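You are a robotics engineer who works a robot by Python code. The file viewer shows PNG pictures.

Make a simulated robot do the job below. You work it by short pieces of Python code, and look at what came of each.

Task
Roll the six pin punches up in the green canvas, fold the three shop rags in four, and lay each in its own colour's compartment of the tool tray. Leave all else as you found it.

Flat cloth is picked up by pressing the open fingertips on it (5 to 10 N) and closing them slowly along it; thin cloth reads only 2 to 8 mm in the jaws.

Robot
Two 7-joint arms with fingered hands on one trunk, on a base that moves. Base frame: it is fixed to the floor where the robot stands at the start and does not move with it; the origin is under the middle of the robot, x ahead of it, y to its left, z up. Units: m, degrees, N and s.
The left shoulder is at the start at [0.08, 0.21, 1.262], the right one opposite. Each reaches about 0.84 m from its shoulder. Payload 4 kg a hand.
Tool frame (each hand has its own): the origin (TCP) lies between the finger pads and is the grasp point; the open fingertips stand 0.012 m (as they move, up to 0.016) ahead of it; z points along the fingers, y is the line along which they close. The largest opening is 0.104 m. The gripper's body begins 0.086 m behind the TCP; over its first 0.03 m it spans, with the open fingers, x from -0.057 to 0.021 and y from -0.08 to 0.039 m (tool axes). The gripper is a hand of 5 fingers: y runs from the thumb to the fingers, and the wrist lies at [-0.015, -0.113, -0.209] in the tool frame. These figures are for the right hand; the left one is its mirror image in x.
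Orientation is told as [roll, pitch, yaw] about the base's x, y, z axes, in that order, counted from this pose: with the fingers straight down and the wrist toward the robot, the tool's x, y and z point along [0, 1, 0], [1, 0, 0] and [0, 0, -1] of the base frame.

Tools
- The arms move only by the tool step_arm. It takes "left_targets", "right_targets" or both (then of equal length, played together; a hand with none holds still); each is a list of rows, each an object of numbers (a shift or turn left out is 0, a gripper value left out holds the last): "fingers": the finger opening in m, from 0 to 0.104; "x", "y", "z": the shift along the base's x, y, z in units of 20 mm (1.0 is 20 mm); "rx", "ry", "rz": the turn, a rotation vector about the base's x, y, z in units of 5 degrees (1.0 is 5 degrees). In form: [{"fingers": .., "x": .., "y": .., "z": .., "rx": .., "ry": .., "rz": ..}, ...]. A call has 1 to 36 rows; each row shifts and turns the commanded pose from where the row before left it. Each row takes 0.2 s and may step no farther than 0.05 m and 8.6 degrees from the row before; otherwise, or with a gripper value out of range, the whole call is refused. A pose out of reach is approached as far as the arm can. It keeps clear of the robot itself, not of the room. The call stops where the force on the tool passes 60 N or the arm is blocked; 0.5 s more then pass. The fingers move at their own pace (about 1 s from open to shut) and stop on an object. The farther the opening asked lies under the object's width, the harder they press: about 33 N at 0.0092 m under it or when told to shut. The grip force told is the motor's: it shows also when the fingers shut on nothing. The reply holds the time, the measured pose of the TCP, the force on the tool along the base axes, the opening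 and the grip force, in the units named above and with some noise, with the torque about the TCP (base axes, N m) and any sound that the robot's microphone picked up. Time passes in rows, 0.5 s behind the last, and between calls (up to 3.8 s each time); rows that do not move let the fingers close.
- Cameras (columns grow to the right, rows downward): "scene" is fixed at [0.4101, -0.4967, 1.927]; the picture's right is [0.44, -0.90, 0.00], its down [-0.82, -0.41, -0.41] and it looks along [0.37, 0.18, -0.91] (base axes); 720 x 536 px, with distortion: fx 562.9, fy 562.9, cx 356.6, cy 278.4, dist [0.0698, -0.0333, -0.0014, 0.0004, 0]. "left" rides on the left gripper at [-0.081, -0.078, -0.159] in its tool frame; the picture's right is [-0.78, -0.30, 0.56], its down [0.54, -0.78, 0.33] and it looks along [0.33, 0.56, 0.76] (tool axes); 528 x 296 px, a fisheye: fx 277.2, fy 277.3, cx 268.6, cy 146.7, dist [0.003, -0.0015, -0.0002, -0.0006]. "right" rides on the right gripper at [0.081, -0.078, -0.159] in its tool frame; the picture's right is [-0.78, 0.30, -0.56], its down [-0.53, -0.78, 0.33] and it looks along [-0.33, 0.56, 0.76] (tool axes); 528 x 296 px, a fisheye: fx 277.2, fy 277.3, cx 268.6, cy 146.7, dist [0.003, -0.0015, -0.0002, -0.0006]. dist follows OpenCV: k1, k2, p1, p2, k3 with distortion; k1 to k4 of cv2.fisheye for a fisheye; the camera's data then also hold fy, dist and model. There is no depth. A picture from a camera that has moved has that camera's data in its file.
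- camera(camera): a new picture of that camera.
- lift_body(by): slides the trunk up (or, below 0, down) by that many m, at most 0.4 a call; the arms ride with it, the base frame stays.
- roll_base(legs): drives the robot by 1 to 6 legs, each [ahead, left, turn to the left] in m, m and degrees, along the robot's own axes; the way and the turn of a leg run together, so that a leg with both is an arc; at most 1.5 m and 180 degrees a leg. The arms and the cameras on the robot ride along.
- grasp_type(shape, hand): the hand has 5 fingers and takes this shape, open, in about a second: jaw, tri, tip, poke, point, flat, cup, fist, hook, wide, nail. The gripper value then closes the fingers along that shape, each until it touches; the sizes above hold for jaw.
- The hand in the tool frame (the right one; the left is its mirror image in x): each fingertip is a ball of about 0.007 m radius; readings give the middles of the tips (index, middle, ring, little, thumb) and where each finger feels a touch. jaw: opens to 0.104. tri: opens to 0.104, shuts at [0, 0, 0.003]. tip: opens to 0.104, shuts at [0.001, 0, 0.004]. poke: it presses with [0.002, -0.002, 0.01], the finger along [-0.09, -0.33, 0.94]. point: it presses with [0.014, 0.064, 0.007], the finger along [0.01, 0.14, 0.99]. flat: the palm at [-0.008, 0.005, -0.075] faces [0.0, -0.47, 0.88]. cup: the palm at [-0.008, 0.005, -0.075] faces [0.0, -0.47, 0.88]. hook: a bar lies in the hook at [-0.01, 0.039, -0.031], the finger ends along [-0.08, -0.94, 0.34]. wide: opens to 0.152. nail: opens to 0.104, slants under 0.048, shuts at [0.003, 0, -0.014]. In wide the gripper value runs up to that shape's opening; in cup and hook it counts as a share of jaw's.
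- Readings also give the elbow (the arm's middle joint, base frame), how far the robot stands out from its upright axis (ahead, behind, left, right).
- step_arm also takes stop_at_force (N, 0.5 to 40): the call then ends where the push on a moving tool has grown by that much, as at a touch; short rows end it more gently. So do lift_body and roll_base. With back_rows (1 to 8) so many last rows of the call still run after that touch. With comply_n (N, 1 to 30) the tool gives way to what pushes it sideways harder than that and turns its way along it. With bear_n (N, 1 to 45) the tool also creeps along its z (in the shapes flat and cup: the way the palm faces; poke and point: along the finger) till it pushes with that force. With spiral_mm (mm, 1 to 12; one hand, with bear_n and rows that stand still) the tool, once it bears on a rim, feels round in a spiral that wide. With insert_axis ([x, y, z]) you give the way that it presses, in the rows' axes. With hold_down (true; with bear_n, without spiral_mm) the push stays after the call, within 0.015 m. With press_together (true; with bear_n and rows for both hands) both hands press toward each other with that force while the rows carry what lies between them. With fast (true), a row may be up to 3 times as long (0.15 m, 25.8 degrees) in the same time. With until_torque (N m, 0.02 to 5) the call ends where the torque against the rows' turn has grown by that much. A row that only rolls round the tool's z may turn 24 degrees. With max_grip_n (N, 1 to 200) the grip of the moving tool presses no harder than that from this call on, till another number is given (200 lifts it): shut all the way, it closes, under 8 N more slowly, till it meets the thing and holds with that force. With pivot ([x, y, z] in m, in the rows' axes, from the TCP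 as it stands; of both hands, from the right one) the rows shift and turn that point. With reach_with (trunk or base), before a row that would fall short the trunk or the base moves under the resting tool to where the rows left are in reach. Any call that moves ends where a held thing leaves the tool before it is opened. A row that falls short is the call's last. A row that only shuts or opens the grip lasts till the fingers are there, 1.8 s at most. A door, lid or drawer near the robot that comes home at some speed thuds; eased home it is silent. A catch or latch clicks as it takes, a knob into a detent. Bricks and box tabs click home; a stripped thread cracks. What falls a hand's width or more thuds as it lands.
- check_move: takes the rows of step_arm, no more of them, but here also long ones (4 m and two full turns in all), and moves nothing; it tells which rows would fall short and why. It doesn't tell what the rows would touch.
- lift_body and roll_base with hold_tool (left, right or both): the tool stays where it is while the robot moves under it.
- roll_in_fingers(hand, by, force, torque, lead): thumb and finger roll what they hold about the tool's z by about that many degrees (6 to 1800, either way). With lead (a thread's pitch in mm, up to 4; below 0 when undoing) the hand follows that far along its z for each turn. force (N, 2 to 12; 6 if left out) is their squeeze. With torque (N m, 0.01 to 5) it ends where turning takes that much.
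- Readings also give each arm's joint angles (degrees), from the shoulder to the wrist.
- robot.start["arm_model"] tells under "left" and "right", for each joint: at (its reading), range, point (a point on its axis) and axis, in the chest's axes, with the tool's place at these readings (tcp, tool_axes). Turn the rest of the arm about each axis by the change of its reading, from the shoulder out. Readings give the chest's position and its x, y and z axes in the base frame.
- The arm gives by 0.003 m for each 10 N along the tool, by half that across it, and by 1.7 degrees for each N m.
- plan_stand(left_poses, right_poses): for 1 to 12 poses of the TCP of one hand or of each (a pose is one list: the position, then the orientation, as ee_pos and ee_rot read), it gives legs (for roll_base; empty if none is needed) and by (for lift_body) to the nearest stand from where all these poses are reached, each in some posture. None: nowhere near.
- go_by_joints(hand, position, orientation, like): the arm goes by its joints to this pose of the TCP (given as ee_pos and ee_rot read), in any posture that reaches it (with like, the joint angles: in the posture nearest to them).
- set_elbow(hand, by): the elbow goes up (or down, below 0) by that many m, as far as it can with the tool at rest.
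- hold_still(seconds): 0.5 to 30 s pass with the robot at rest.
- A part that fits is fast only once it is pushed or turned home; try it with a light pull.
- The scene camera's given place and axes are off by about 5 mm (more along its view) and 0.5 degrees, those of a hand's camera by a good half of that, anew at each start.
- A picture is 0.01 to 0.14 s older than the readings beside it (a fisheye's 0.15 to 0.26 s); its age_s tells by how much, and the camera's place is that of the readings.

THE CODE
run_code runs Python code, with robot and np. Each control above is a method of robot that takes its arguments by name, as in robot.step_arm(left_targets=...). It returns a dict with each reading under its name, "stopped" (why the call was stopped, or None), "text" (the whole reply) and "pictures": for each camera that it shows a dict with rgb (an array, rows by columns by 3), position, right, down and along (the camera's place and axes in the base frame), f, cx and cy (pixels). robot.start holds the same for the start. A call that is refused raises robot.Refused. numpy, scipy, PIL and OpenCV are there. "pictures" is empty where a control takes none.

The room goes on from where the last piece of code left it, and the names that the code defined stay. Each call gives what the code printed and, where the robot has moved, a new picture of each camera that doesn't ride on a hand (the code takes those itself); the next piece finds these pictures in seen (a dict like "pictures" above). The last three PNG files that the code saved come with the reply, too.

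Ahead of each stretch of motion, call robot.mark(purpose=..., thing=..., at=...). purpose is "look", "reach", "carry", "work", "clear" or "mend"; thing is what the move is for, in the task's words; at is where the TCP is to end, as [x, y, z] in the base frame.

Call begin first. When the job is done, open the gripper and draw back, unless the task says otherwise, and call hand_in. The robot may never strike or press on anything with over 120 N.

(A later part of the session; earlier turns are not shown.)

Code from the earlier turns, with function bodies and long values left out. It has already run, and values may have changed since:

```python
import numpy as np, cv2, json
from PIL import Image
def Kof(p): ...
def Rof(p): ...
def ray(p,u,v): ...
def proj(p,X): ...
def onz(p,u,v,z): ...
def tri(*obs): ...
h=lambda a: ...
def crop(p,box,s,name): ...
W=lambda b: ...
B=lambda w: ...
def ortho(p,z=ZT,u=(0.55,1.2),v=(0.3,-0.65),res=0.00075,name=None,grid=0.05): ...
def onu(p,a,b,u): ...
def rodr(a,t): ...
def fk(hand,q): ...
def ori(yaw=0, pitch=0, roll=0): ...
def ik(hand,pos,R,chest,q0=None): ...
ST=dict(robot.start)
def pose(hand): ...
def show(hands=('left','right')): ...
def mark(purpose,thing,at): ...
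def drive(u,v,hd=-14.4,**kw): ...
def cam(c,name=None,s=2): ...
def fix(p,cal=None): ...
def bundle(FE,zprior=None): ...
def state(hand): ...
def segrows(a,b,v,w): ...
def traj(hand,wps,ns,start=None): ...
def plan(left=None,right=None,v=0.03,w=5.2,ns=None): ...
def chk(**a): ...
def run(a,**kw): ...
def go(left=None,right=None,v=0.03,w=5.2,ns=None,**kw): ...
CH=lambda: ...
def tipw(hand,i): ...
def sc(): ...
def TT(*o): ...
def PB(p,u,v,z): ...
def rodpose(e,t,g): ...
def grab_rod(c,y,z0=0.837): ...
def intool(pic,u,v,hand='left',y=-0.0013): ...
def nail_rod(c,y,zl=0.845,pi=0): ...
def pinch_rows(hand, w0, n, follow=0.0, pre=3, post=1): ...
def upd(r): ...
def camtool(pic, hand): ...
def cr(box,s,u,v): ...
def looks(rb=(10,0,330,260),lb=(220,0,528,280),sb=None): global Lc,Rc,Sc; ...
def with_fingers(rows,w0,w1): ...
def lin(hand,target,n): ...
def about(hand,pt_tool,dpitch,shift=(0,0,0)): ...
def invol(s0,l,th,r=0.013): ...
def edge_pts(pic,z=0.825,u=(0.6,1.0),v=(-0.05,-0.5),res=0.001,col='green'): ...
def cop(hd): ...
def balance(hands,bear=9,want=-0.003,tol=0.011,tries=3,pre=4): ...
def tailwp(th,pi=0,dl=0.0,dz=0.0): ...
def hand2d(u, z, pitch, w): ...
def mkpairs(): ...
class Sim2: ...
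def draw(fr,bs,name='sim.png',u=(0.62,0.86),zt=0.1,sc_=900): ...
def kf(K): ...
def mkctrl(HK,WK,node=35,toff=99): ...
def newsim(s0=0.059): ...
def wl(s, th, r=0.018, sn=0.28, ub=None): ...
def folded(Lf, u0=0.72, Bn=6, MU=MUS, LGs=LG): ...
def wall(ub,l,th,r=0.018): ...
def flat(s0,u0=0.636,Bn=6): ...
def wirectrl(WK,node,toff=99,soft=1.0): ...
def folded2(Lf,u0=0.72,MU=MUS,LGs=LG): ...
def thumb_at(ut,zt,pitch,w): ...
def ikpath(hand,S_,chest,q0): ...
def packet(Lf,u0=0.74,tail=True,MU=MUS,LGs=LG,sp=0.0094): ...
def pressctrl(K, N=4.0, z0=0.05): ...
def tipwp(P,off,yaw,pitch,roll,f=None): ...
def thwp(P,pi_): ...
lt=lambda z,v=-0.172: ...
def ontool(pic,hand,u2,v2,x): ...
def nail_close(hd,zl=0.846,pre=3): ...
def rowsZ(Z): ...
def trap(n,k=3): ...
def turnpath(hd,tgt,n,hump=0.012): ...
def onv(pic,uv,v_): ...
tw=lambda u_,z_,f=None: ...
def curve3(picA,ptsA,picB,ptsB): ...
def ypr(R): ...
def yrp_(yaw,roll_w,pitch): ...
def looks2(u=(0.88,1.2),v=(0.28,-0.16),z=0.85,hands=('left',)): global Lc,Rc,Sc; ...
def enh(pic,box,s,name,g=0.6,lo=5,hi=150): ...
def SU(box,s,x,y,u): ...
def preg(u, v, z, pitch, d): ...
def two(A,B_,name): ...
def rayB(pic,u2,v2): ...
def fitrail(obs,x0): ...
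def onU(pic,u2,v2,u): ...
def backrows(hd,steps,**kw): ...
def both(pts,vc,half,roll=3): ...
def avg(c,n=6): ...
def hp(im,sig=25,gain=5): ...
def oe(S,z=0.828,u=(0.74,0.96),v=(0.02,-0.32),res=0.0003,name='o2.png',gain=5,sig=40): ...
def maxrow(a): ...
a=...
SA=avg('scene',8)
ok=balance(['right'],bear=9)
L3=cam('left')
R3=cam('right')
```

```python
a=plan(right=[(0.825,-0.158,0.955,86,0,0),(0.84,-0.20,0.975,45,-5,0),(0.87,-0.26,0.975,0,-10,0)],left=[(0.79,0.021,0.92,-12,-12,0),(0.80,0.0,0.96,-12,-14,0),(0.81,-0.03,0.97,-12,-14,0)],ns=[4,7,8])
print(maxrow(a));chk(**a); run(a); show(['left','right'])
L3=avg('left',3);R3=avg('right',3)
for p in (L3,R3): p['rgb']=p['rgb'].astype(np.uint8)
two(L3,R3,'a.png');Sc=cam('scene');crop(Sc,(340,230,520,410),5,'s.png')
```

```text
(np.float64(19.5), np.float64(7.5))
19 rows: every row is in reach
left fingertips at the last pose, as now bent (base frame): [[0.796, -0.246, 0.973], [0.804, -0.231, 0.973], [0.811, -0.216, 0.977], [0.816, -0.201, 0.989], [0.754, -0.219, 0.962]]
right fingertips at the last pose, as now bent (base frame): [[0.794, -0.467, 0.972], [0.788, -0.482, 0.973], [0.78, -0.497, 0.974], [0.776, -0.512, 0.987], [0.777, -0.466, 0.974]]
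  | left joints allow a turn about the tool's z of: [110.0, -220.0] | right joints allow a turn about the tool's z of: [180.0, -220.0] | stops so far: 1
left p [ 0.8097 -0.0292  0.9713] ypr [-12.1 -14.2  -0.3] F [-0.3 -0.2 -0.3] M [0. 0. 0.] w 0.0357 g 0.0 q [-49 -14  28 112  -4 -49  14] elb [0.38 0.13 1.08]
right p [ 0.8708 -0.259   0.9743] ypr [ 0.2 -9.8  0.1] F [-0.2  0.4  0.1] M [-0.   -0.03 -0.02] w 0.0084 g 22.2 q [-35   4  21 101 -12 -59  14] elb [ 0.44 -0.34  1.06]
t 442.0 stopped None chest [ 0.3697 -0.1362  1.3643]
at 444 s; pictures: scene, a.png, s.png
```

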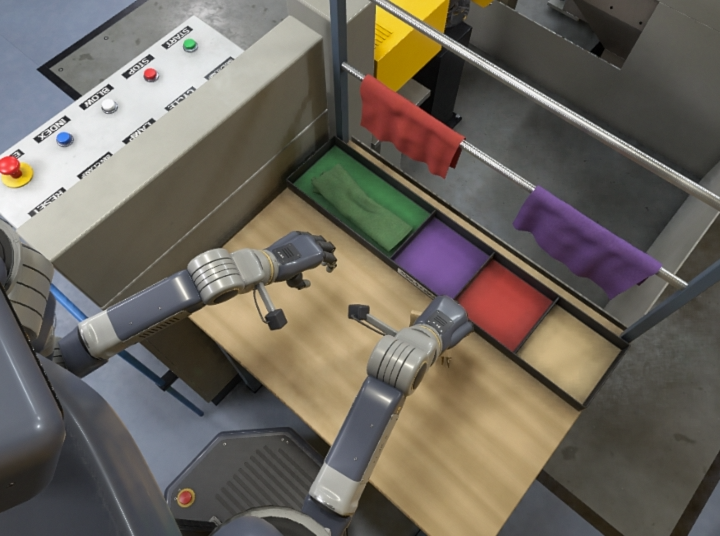

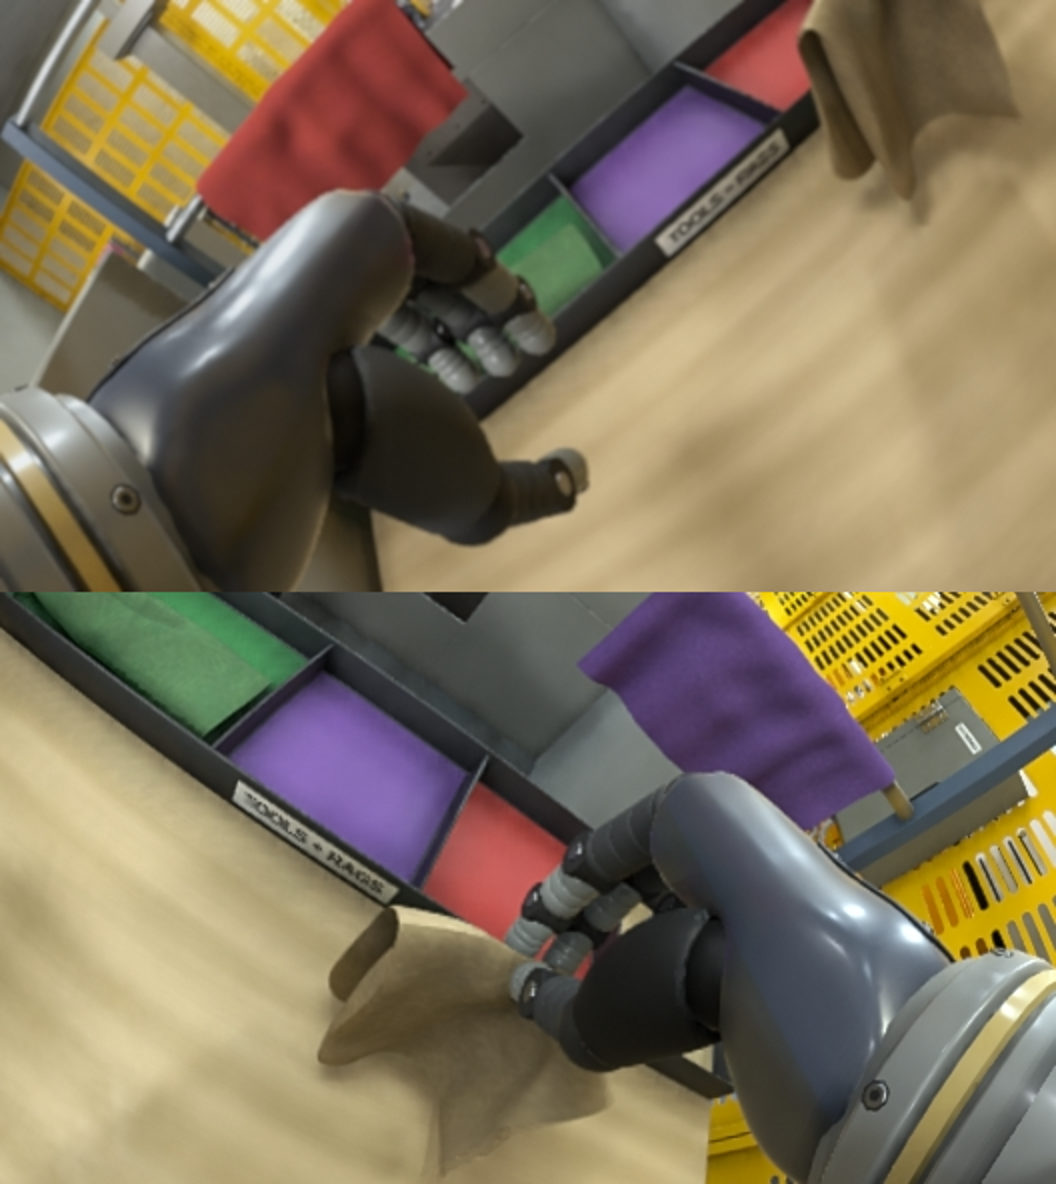

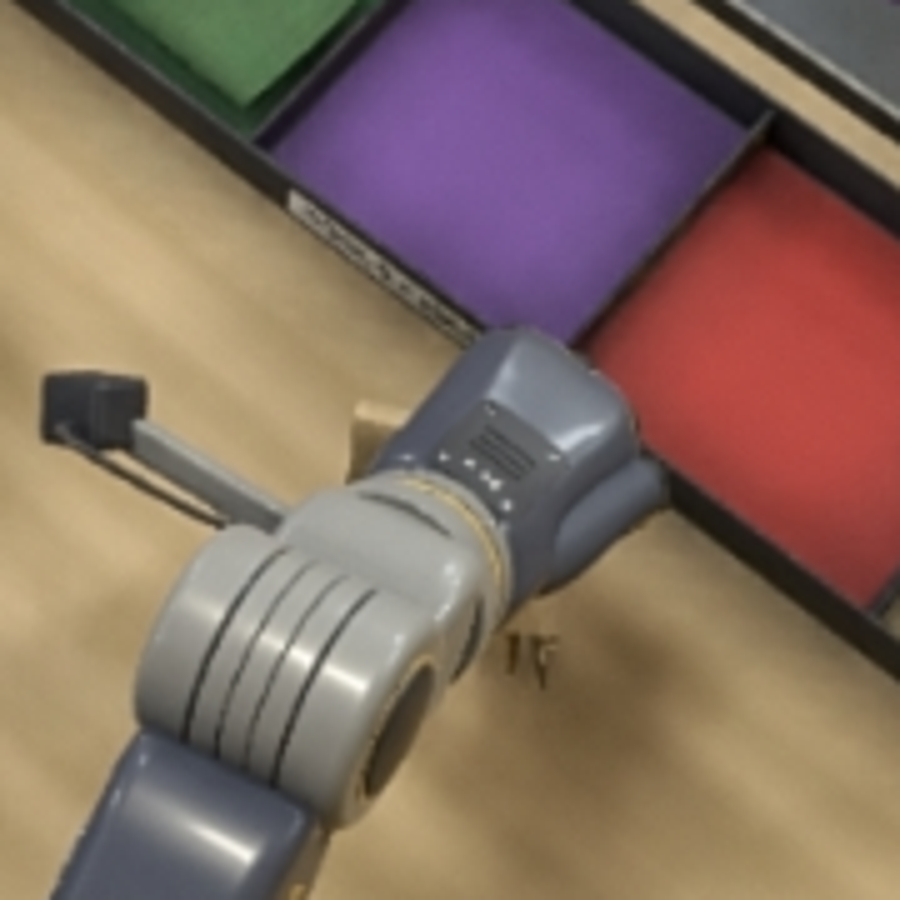

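```python
print('near L',TT((L3,908,198),(R3,320,466)))
print('far L',TT((L3,855,178),(R3,338,408)))
print('near R?',TT((L3,1018,115),(R3,440,580)),TT((L3,1018,115),(R3,608,508)))
print('top L',TT((L3,805,33),(R3,393,315)))
print(TT((L3,950,113),(R3,425,490)))
print([np.round(PB(Sc,*cr((340,230),5,*p),z),3) for p in [(545,685),(510,670)] for z in (0.86,0.88)])
enh(L3,(370,0,528,130),7,'l.png',g=0.8,hi=200); enh(R3,(140,140,330,296),6,'r.png',g=0.9,hi=220)
```

```text
near L (array([ 0.8476, -0.2223,  0.856 ]), [0.0008, 0.0008])
far L (array([ 0.8826, -0.2167,  0.8553]), [0.0034, 0.0034])
near R? (array([ 0.8136, -0.2894,  0.8833]), [0.0002, 0.0002]) (array([ 1.5039, -1.3635, -0.273 ]), [0.0104, 0.0104])
top L (array([ 0.8653, -0.2043,  0.9728]), [0.0002, 0.0002])
(array([ 0.8518, -0.2709,  0.8793]), [0.0015, 0.0015])
[array([ 0.865, -0.314,  0.86 ]), array([ 0.858, -0.315,  0.88 ]), array([ 0.861, -0.3  ,  0.86 ]), array([ 0.854, -0.301,  0.88 ])]
at 444 s; pictures: l.png, r.png
```

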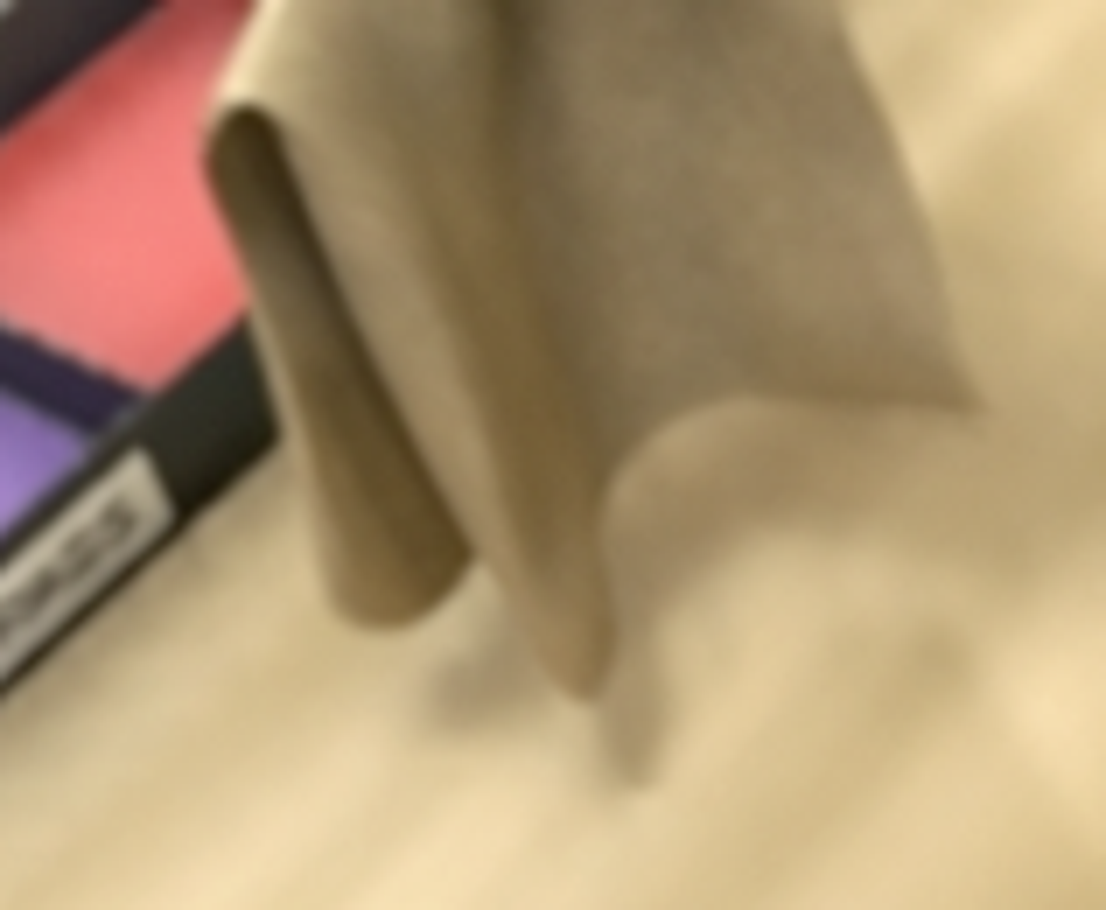

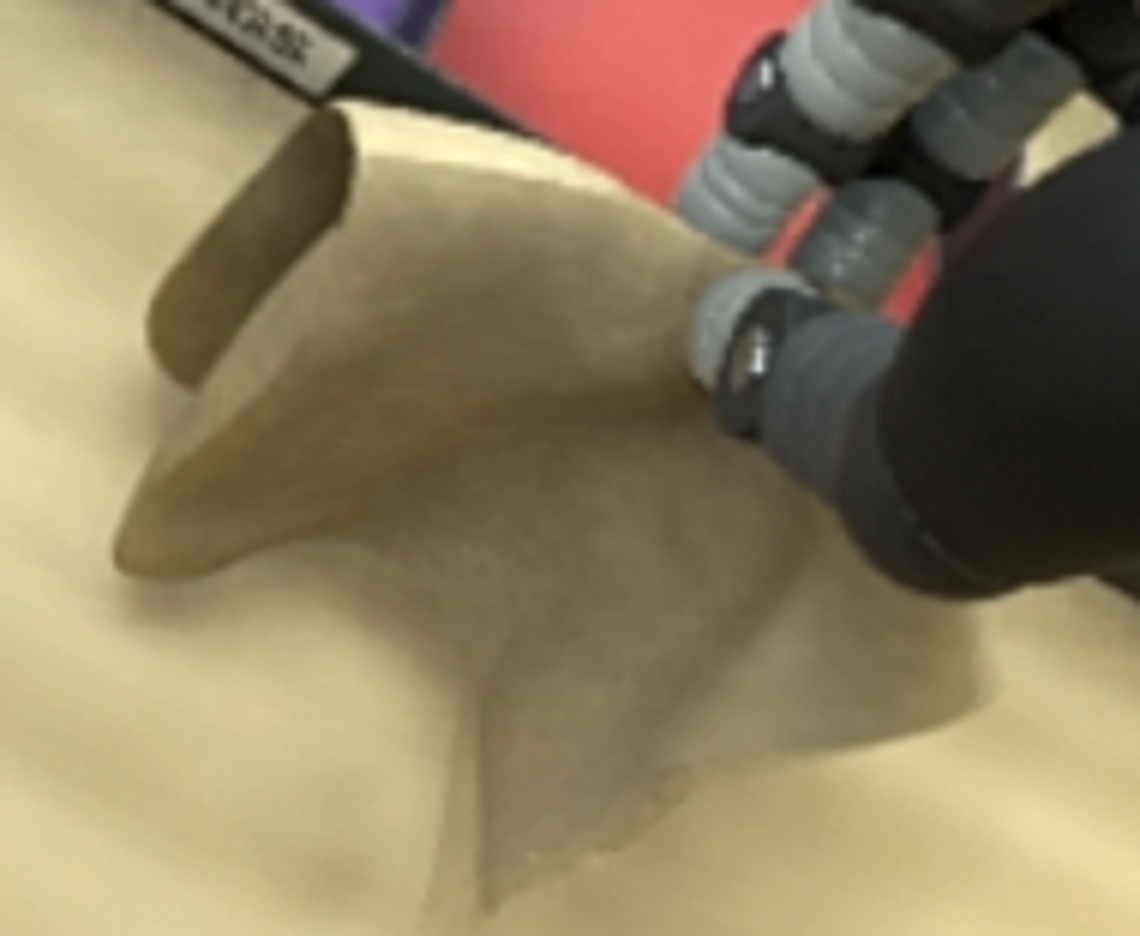

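```python
r=upd(robot.lift_body(by=-0.12,hold_tool='both')); print(r['stopped']); show(['left','right'])
Sc=cam('scene')
ortho(fix(Sc),z=0.851,u=(0.93,1.2),v=(-0.05,-0.58),res=0.0005,name='o2.png',grid=0.02)
a=plan(right=[(0.875,-0.40,0.965,0,-10,0),(0.92,-0.462,0.935,0,-10,0),(1.0,-0.466,0.908,0,-11,0),(1.06,-0.466,0.897,0,-13,0),(1.088,-0.466,0.877,0,-14,0),(1.101,-0.466,0.849,0,-14,0)],ns=[6,4,5,5,3,4])
print(maxrow(a));chk(**a)
```

```text
None
left p [ 0.8095 -0.0299  0.9723] ypr [-12.1 -14.2  -0.3] F [-0.1  0.1  1.1] M [-0.02 -0.    0.01] w 0.0357 g 0.0 q [-47   2  33 127  -2 -77   1] elb [0.44 0.07 0.94]
right p [ 0.8712 -0.2593  0.9746] ypr [ 0.2 -9.9  0.1] F [-0.3  0.7 -1.1] M [-0.01  0.01  0.01] w 0.0072 g 22.0 q [-36  18  24 113 -14 -83   5] elb [ 0.5  -0.29  0.96]
t 445.9 stopped None chest [ 0.3702 -0.1369  1.2475]
(np.float64(31.4), np.float64(0.4))
27 rows: every row is in reach
right fingertips at the last pose, as now bent (base frame): [[0.963, -0.721, 0.848], [0.96, -0.738, 0.848], [0.95, -0.754, 0.85], [0.945, -0.768, 0.863], [0.947, -0.725, 0.849]]
at 446 s; pictures: scene, o2.png
```

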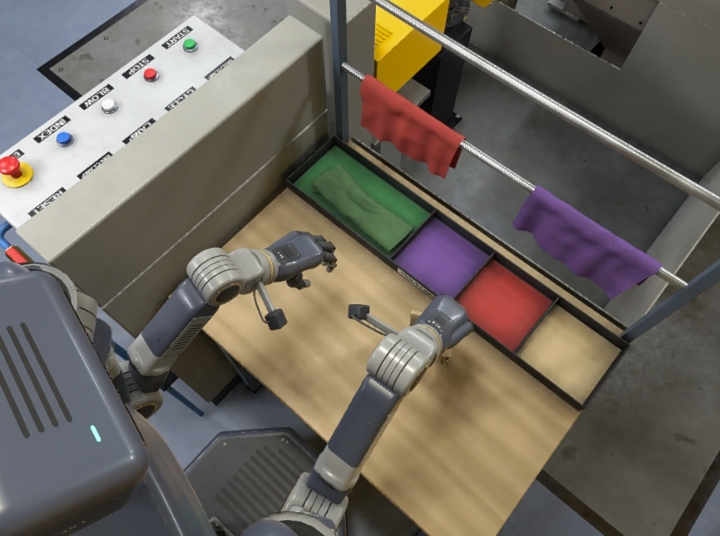

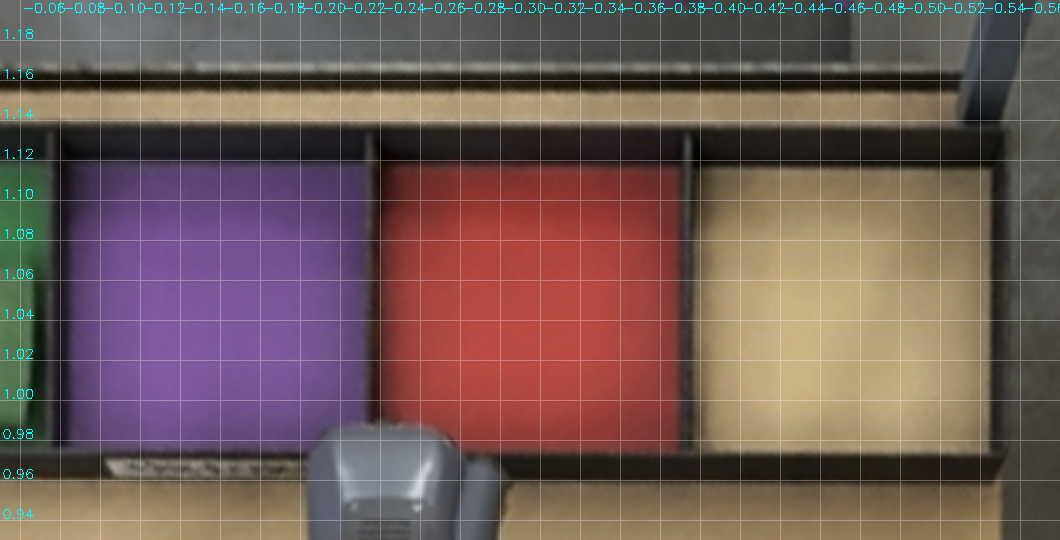

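```python
run({'right_targets':a['right_targets'][:19]}); show(['right'])
R3=cam('right');L3=cam('left');two(L3,R3,'a.png');Sc=cam('scene');crop(Sc,(490,280,660,440),6,'s.png')
```

```text
| right joints allow a turn about the tool's z of: [110.0, -70.0] | stops so far: 1
right p [ 1.0482 -0.4637  0.8993] ypr [  0.1 -12.3  -0. ] F [ 0.2 -0.7  0.2] M [ 0.05 -0.03  0.  ] w 0.0072 g 21.6 q [ -2  43  34  63   4 -57 -35] elb [ 0.64 -0.33  1.01]
t 451.0 stopped None chest [ 0.3712 -0.1372  1.2445]
at 451 s; pictures: scene, a.png, s.png
```

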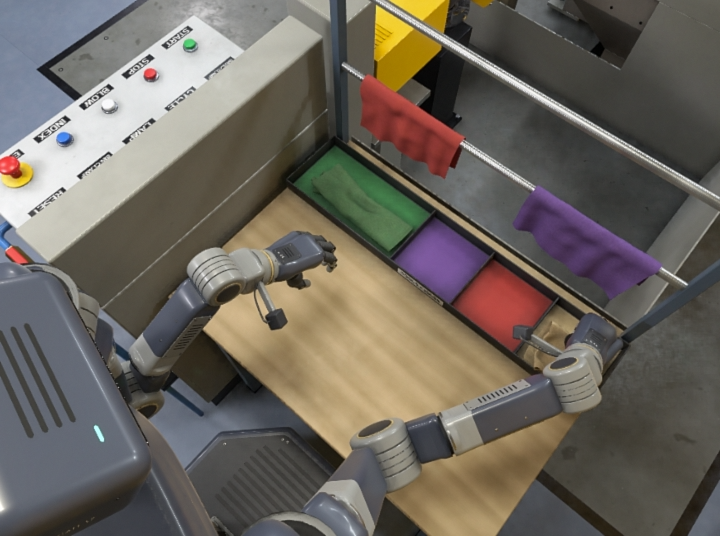

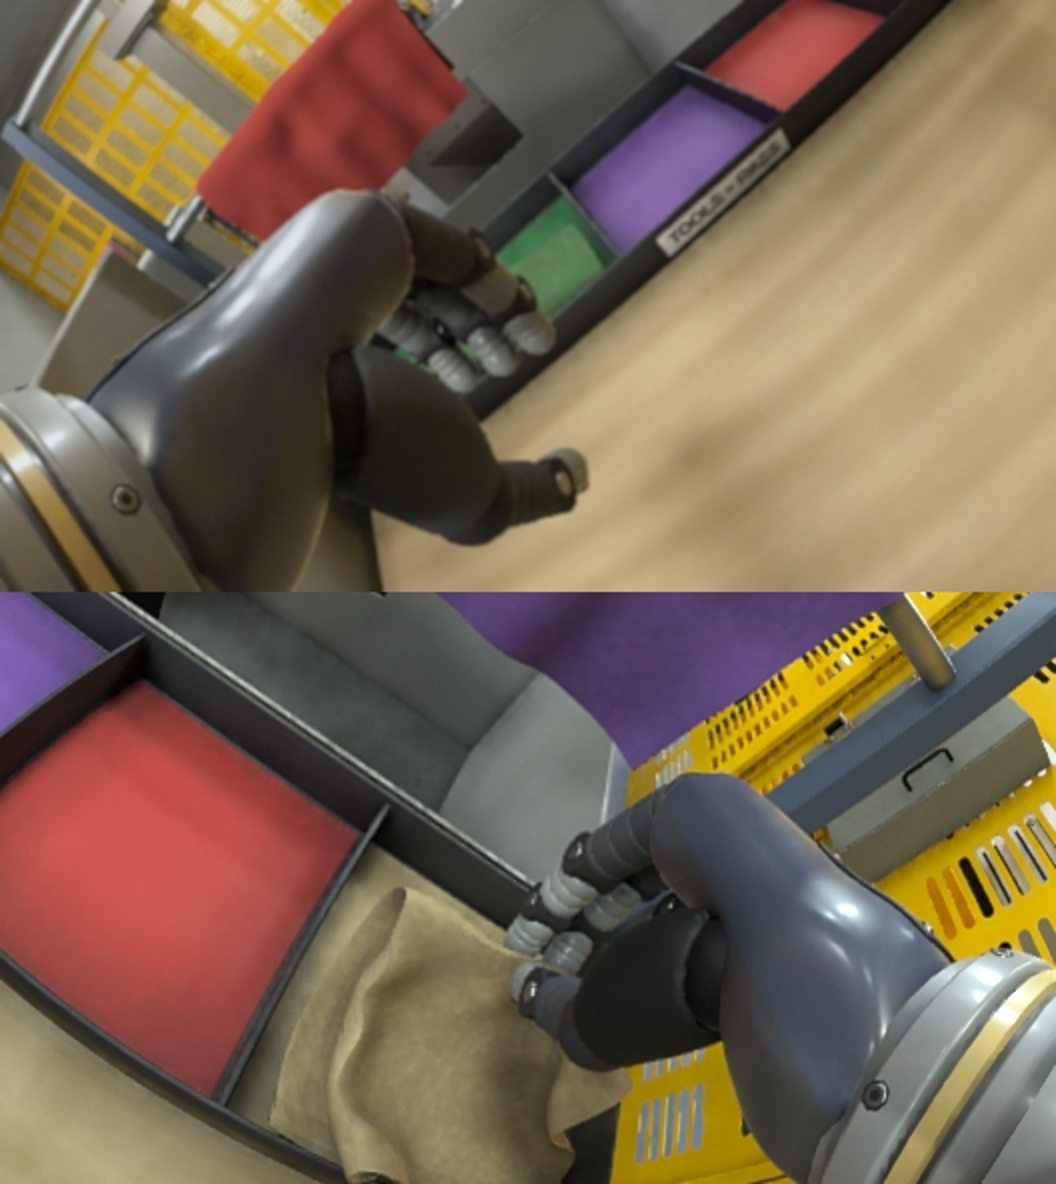

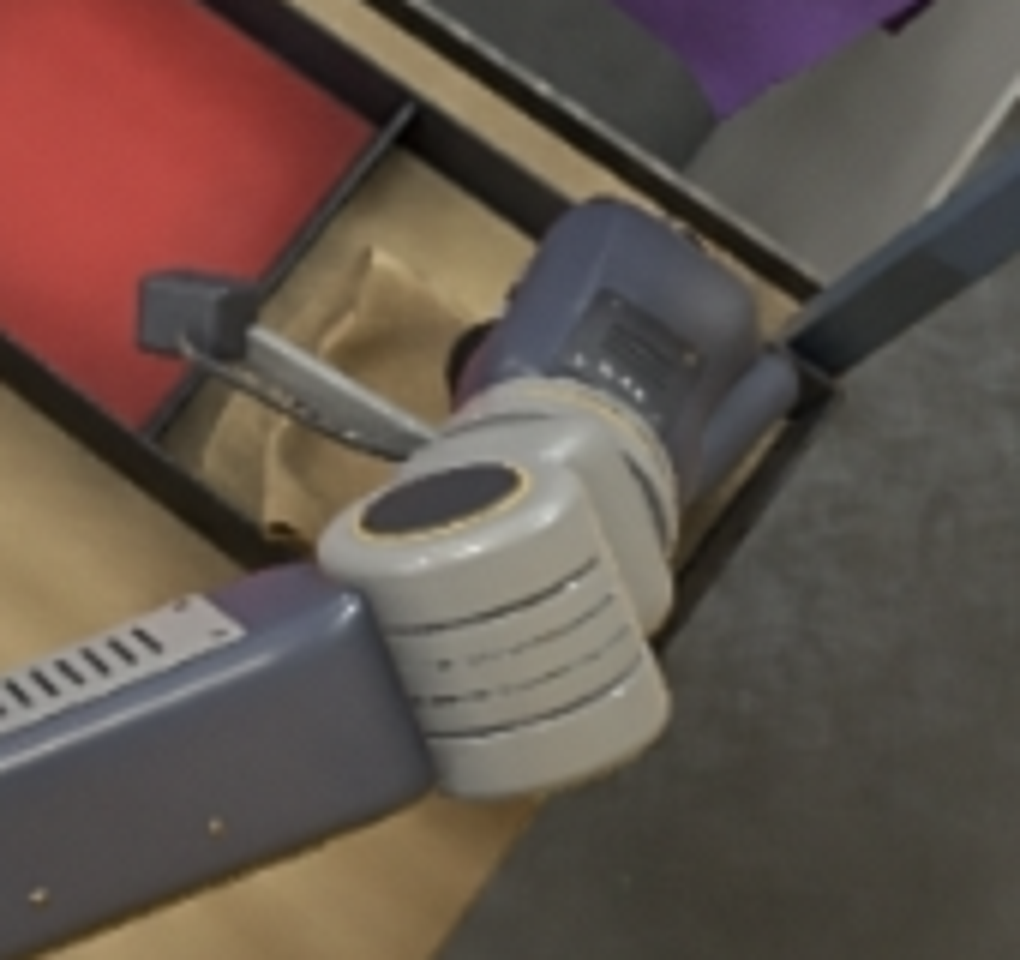

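```python
print([np.round(PB(R3,*p,z),3) for p,z in [((272,535),0.84),((350,588),0.855),((565,585),0.86),((630,493),0.89),((405,297),0.895)]])
a=plan(right=[(1.072,-0.463,0.889,0,-13,0),(1.092,-0.463,0.871,0,-14,0),(1.102,-0.463,0.849,0,-14,0)],ns=[3,3,4])
r=run(a,stop_at_force=6); show(['right'])
R3=cam('right');Image.fromarray(R3['rgb']).resize((1056,592),Image.BICUBIC).save('r.png');Sc=cam('scene');crop(Sc,(490,280,660,440),6,'s.png')
ortho(fix(R3),z=0.832,u=(0.95,1.15),v=(-0.36,-0.58),res=0.00025,name='o2.png',grid=0.02)
```

```text
[array([ 0.975, -0.411,  0.84 ]), array([ 0.967, -0.44 ,  0.855]), array([ 0.997, -0.524,  0.86 ]), array([ 1.034, -0.526,  0.89 ]), array([ 1.055, -0.41 ,  0.895])]
  | right_touch: [-, [-0.0108, 0.0281, 0.0024], -, -, -] | right joints allow a turn about the tool's z of: [70.0, -30.0] | stops so far: 1
right p [ 1.1022 -0.4649  0.8503] ypr [ -0.4 -14.1   0.1] F [-0.   0.4  0.8] M [ 0.04 -0.01 -0.01] w 0.0072 g 22.6 q [  4  50  32  38   5 -39 -38] elb [ 0.67 -0.35  1.04]
t 454.6 stopped None chest [ 0.3711 -0.1372  1.2445]
at 455 s; pictures: scene, r.png, s.png, o2.png
```

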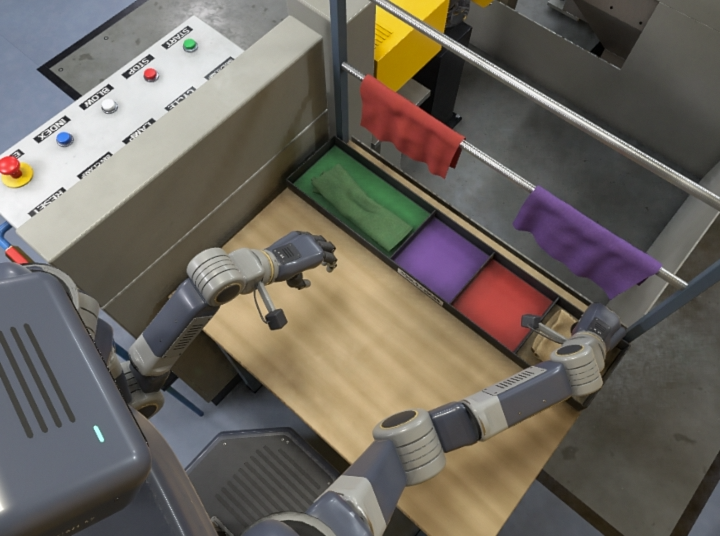

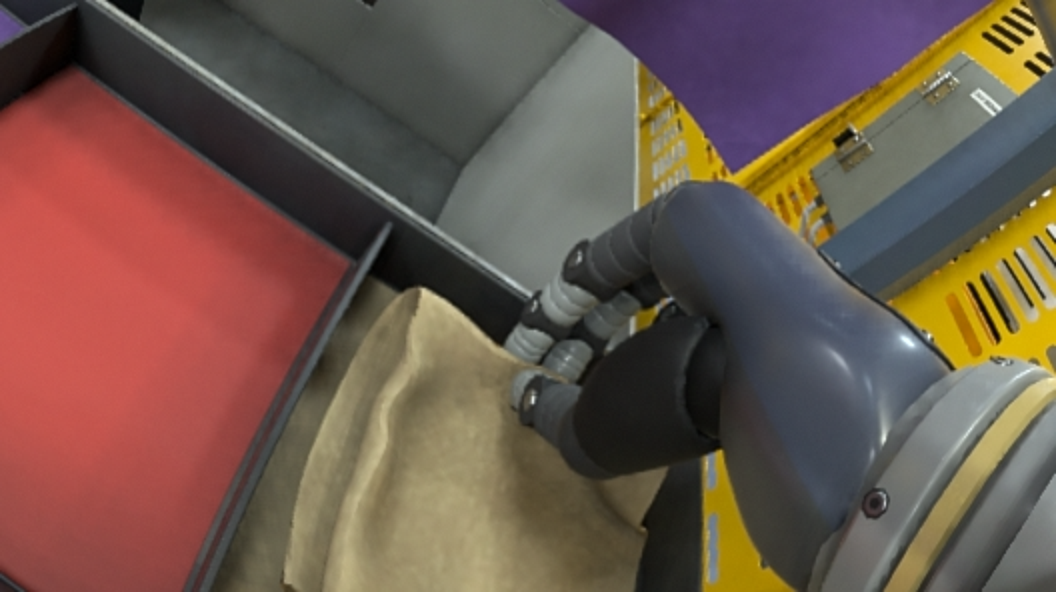

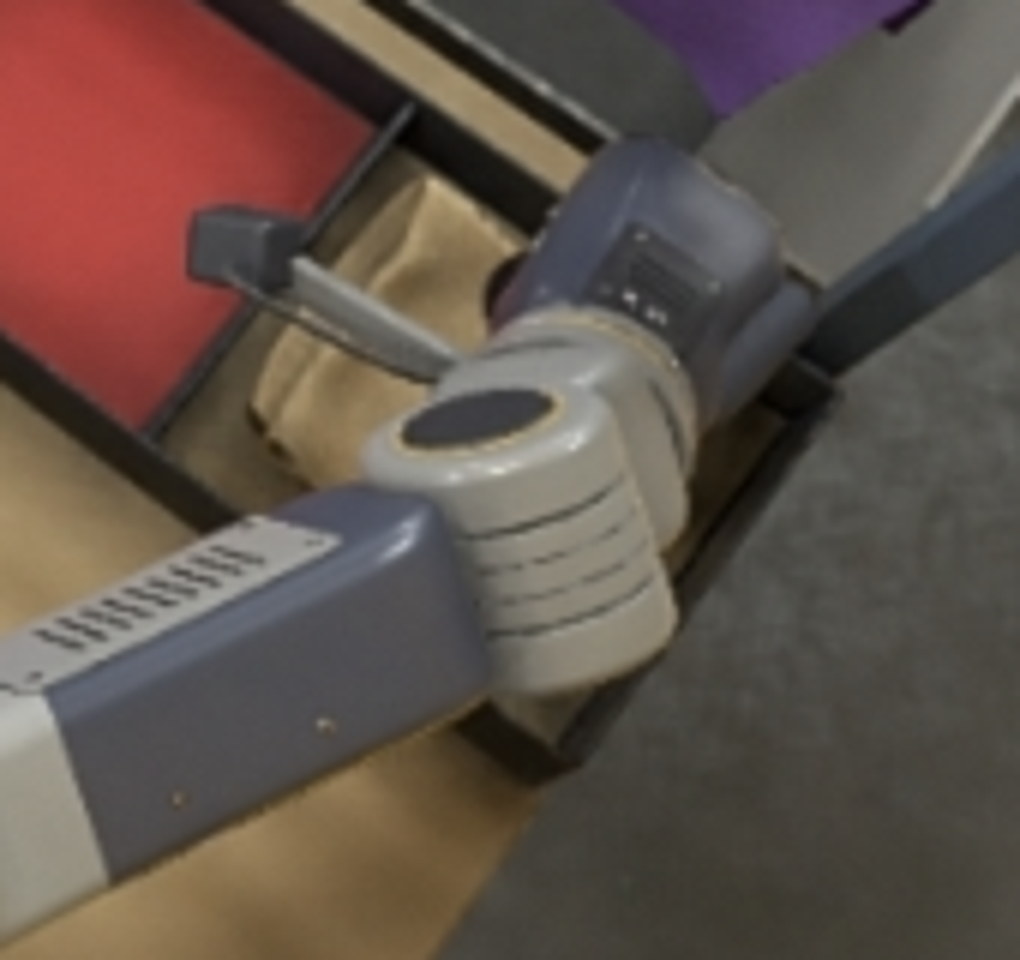

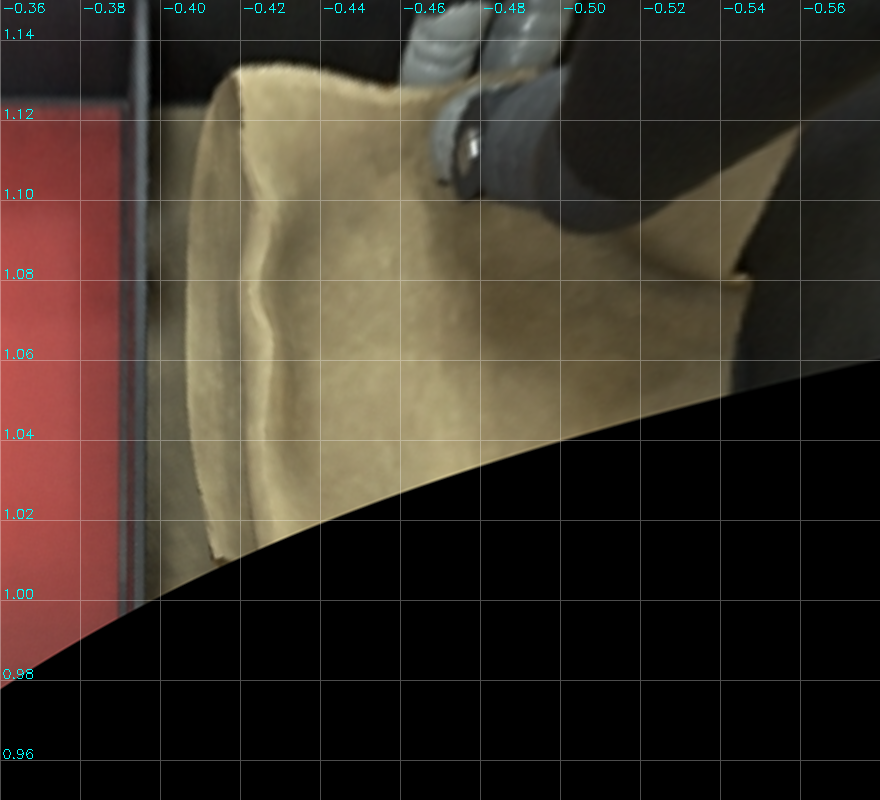

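```python
def brow(du=0,dv=0,dz=0,**kw):
    d=W(np.array([du,dv,dz]))/0.02; return dict(x=float(d[0]),y=float(d[1]),z=float(d[2]),**kw)
mark('clear','tan shop rag',(1.06,-0.465,0.92))
rows=[brow(-0.004,0,-0.002),brow(-0.003,0,-0.002),brow(-0.003,fingers=0.014),brow(-0.003,0,0.002,fingers=0.022),brow(0,0,0.008),brow(-0.005,0,0.015,fingers=0.036),brow(-0.015,0,0.022),brow(-0.02,0,0.025)]
run({'right_targets':rows}); show(['right'])
R3=cam('right');Image.fromarray(R3['rgb']).resize((1056,592),Image.BICUBIC).save('r.png');Sc=cam('scene');crop(Sc,(490,280,660,440),6,'s.png')
ortho(fix(R3),z=0.832,u=(0.95,1.15),v=(-0.36,-0.58),res=0.00025,name='o2.png',grid=0.02)
```

```text
| right joints allow a turn about the tool's z of: [110.0, -70.0] | stops so far: 1
right p [ 1.0518 -0.4635  0.9193] ypr [ -0.4 -14.2  -0. ] F [-0.  -0.7  0.8] M [-0.   -0.02  0.02] w 0.0363 g 0.0 q [ -2  43  34  65   4 -57 -34] elb [ 0.64 -0.33  1.02]
t 456.8 stopped None chest [ 0.3711 -0.1361  1.246 ]
at 457 s; pictures: scene, r.png, s.png, o2.png
```

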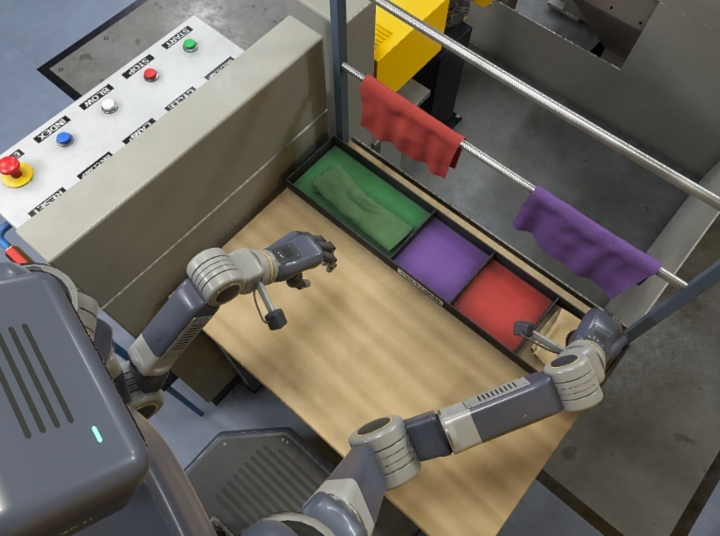

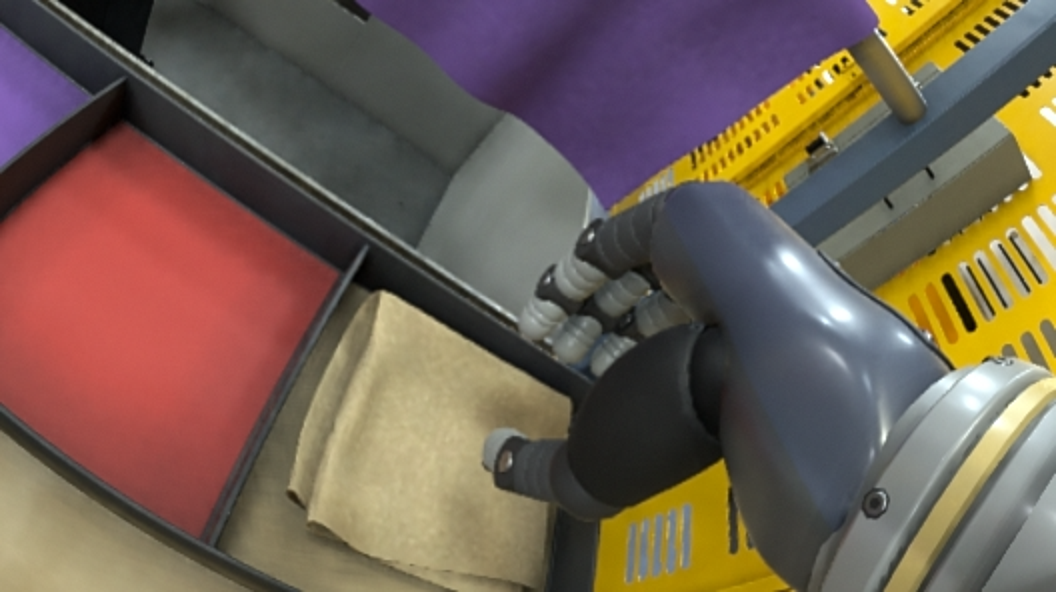

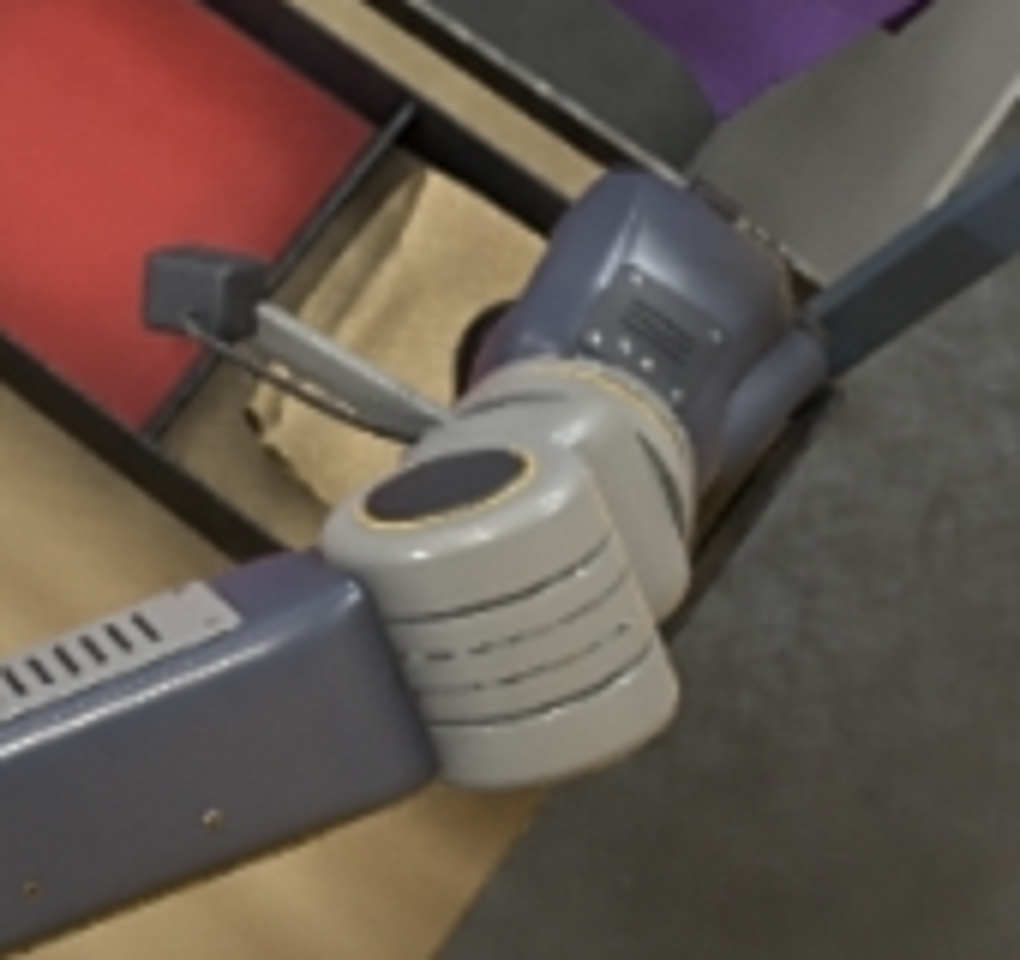

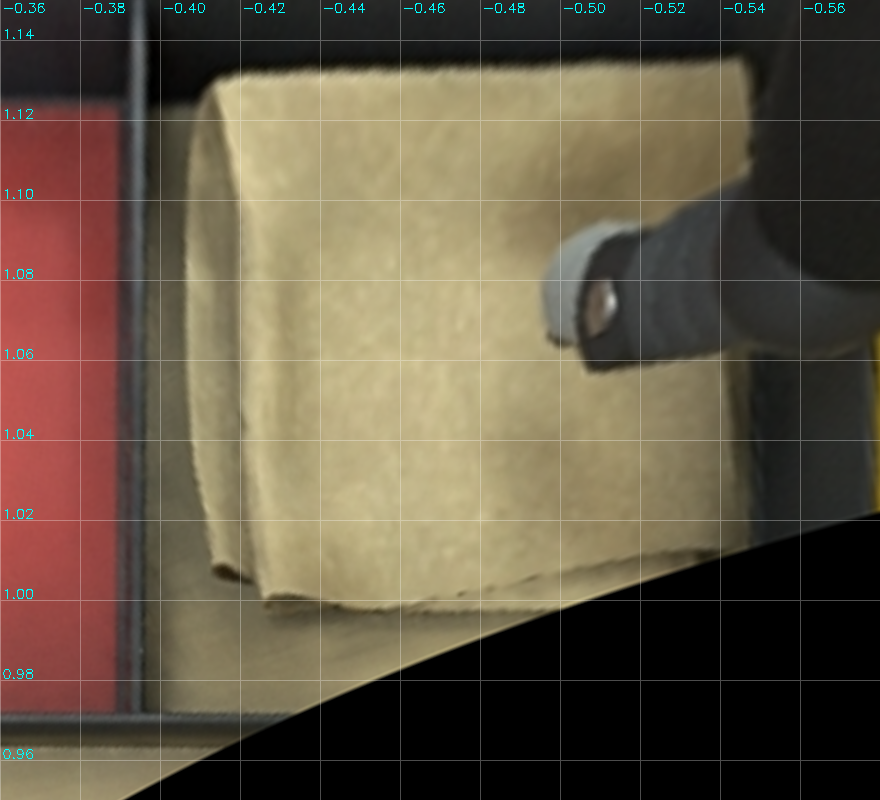

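```python
mark('reach','purple shop rag',(1.15,-0.365,1.072))
RA_=(1.151,1.071)
Lw=[(0.93,-0.14,1.05,-6,-32,-5,0.038),(*preg(RA_[0],-0.262,RA_[1],-55,0.05),0,-55,-9)]
Rw=[(1.05,-0.465,1.02,0,-34,0,0.038),(1.10,-0.466,1.083,0,-62,1)]
a=plan(left=Lw,right=Rw,ns=[6,8]);print(maxrow(a)); chk(**a)
run(a); show(['left','right'])
L2=cam('left');R2=cam('right');Sc=cam('scene');two(L2,R2,'b.png')
```

```text
(np.float64(40.0), np.float64(4.6))
14 rows: every row is in reach
left fingertips at the last pose, as now bent (base frame): [[1.026, -0.54, 1.117], [1.032, -0.525, 1.116], [1.036, -0.508, 1.118], [1.033, -0.49, 1.124], [0.999, -0.527, 1.076]]
right fingertips at the last pose, as now bent (base frame): [[0.963, -0.724, 1.102], [0.959, -0.741, 1.101], [0.952, -0.757, 1.103], [0.939, -0.768, 1.111], [0.938, -0.724, 1.057]]
  | left joints allow a turn about the tool's z of: [0.0, -60.0] | right joints allow a turn about the tool's z of: [40.0, -300.0] | stops so far: 1
left p [ 1.1103 -0.2615  1.099 ] ypr [  0.1 -54.8  -8.8] F [-0.1 -0.9  0.9] M [0.02 0.   0.03] w 0.0372 g 0.1 q [-45  54  26  50 -89 -19  71] elb [ 0.61 -0.1   1.05]
right p [ 1.0985 -0.4686  1.0821] ypr [  0.4 -62.1   0.5] F [ 0.2  0.1 -0.5] M [ 0.02  0.   -0.02] w 0.0385 g 0.1 q [ -1  37  33  72  67 -31 -80] elb [ 0.61 -0.33  0.99]
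t 460.7 stopped None chest [ 0.3708 -0.1383  1.2448]
at 461 s; pictures: scene, b.png
```

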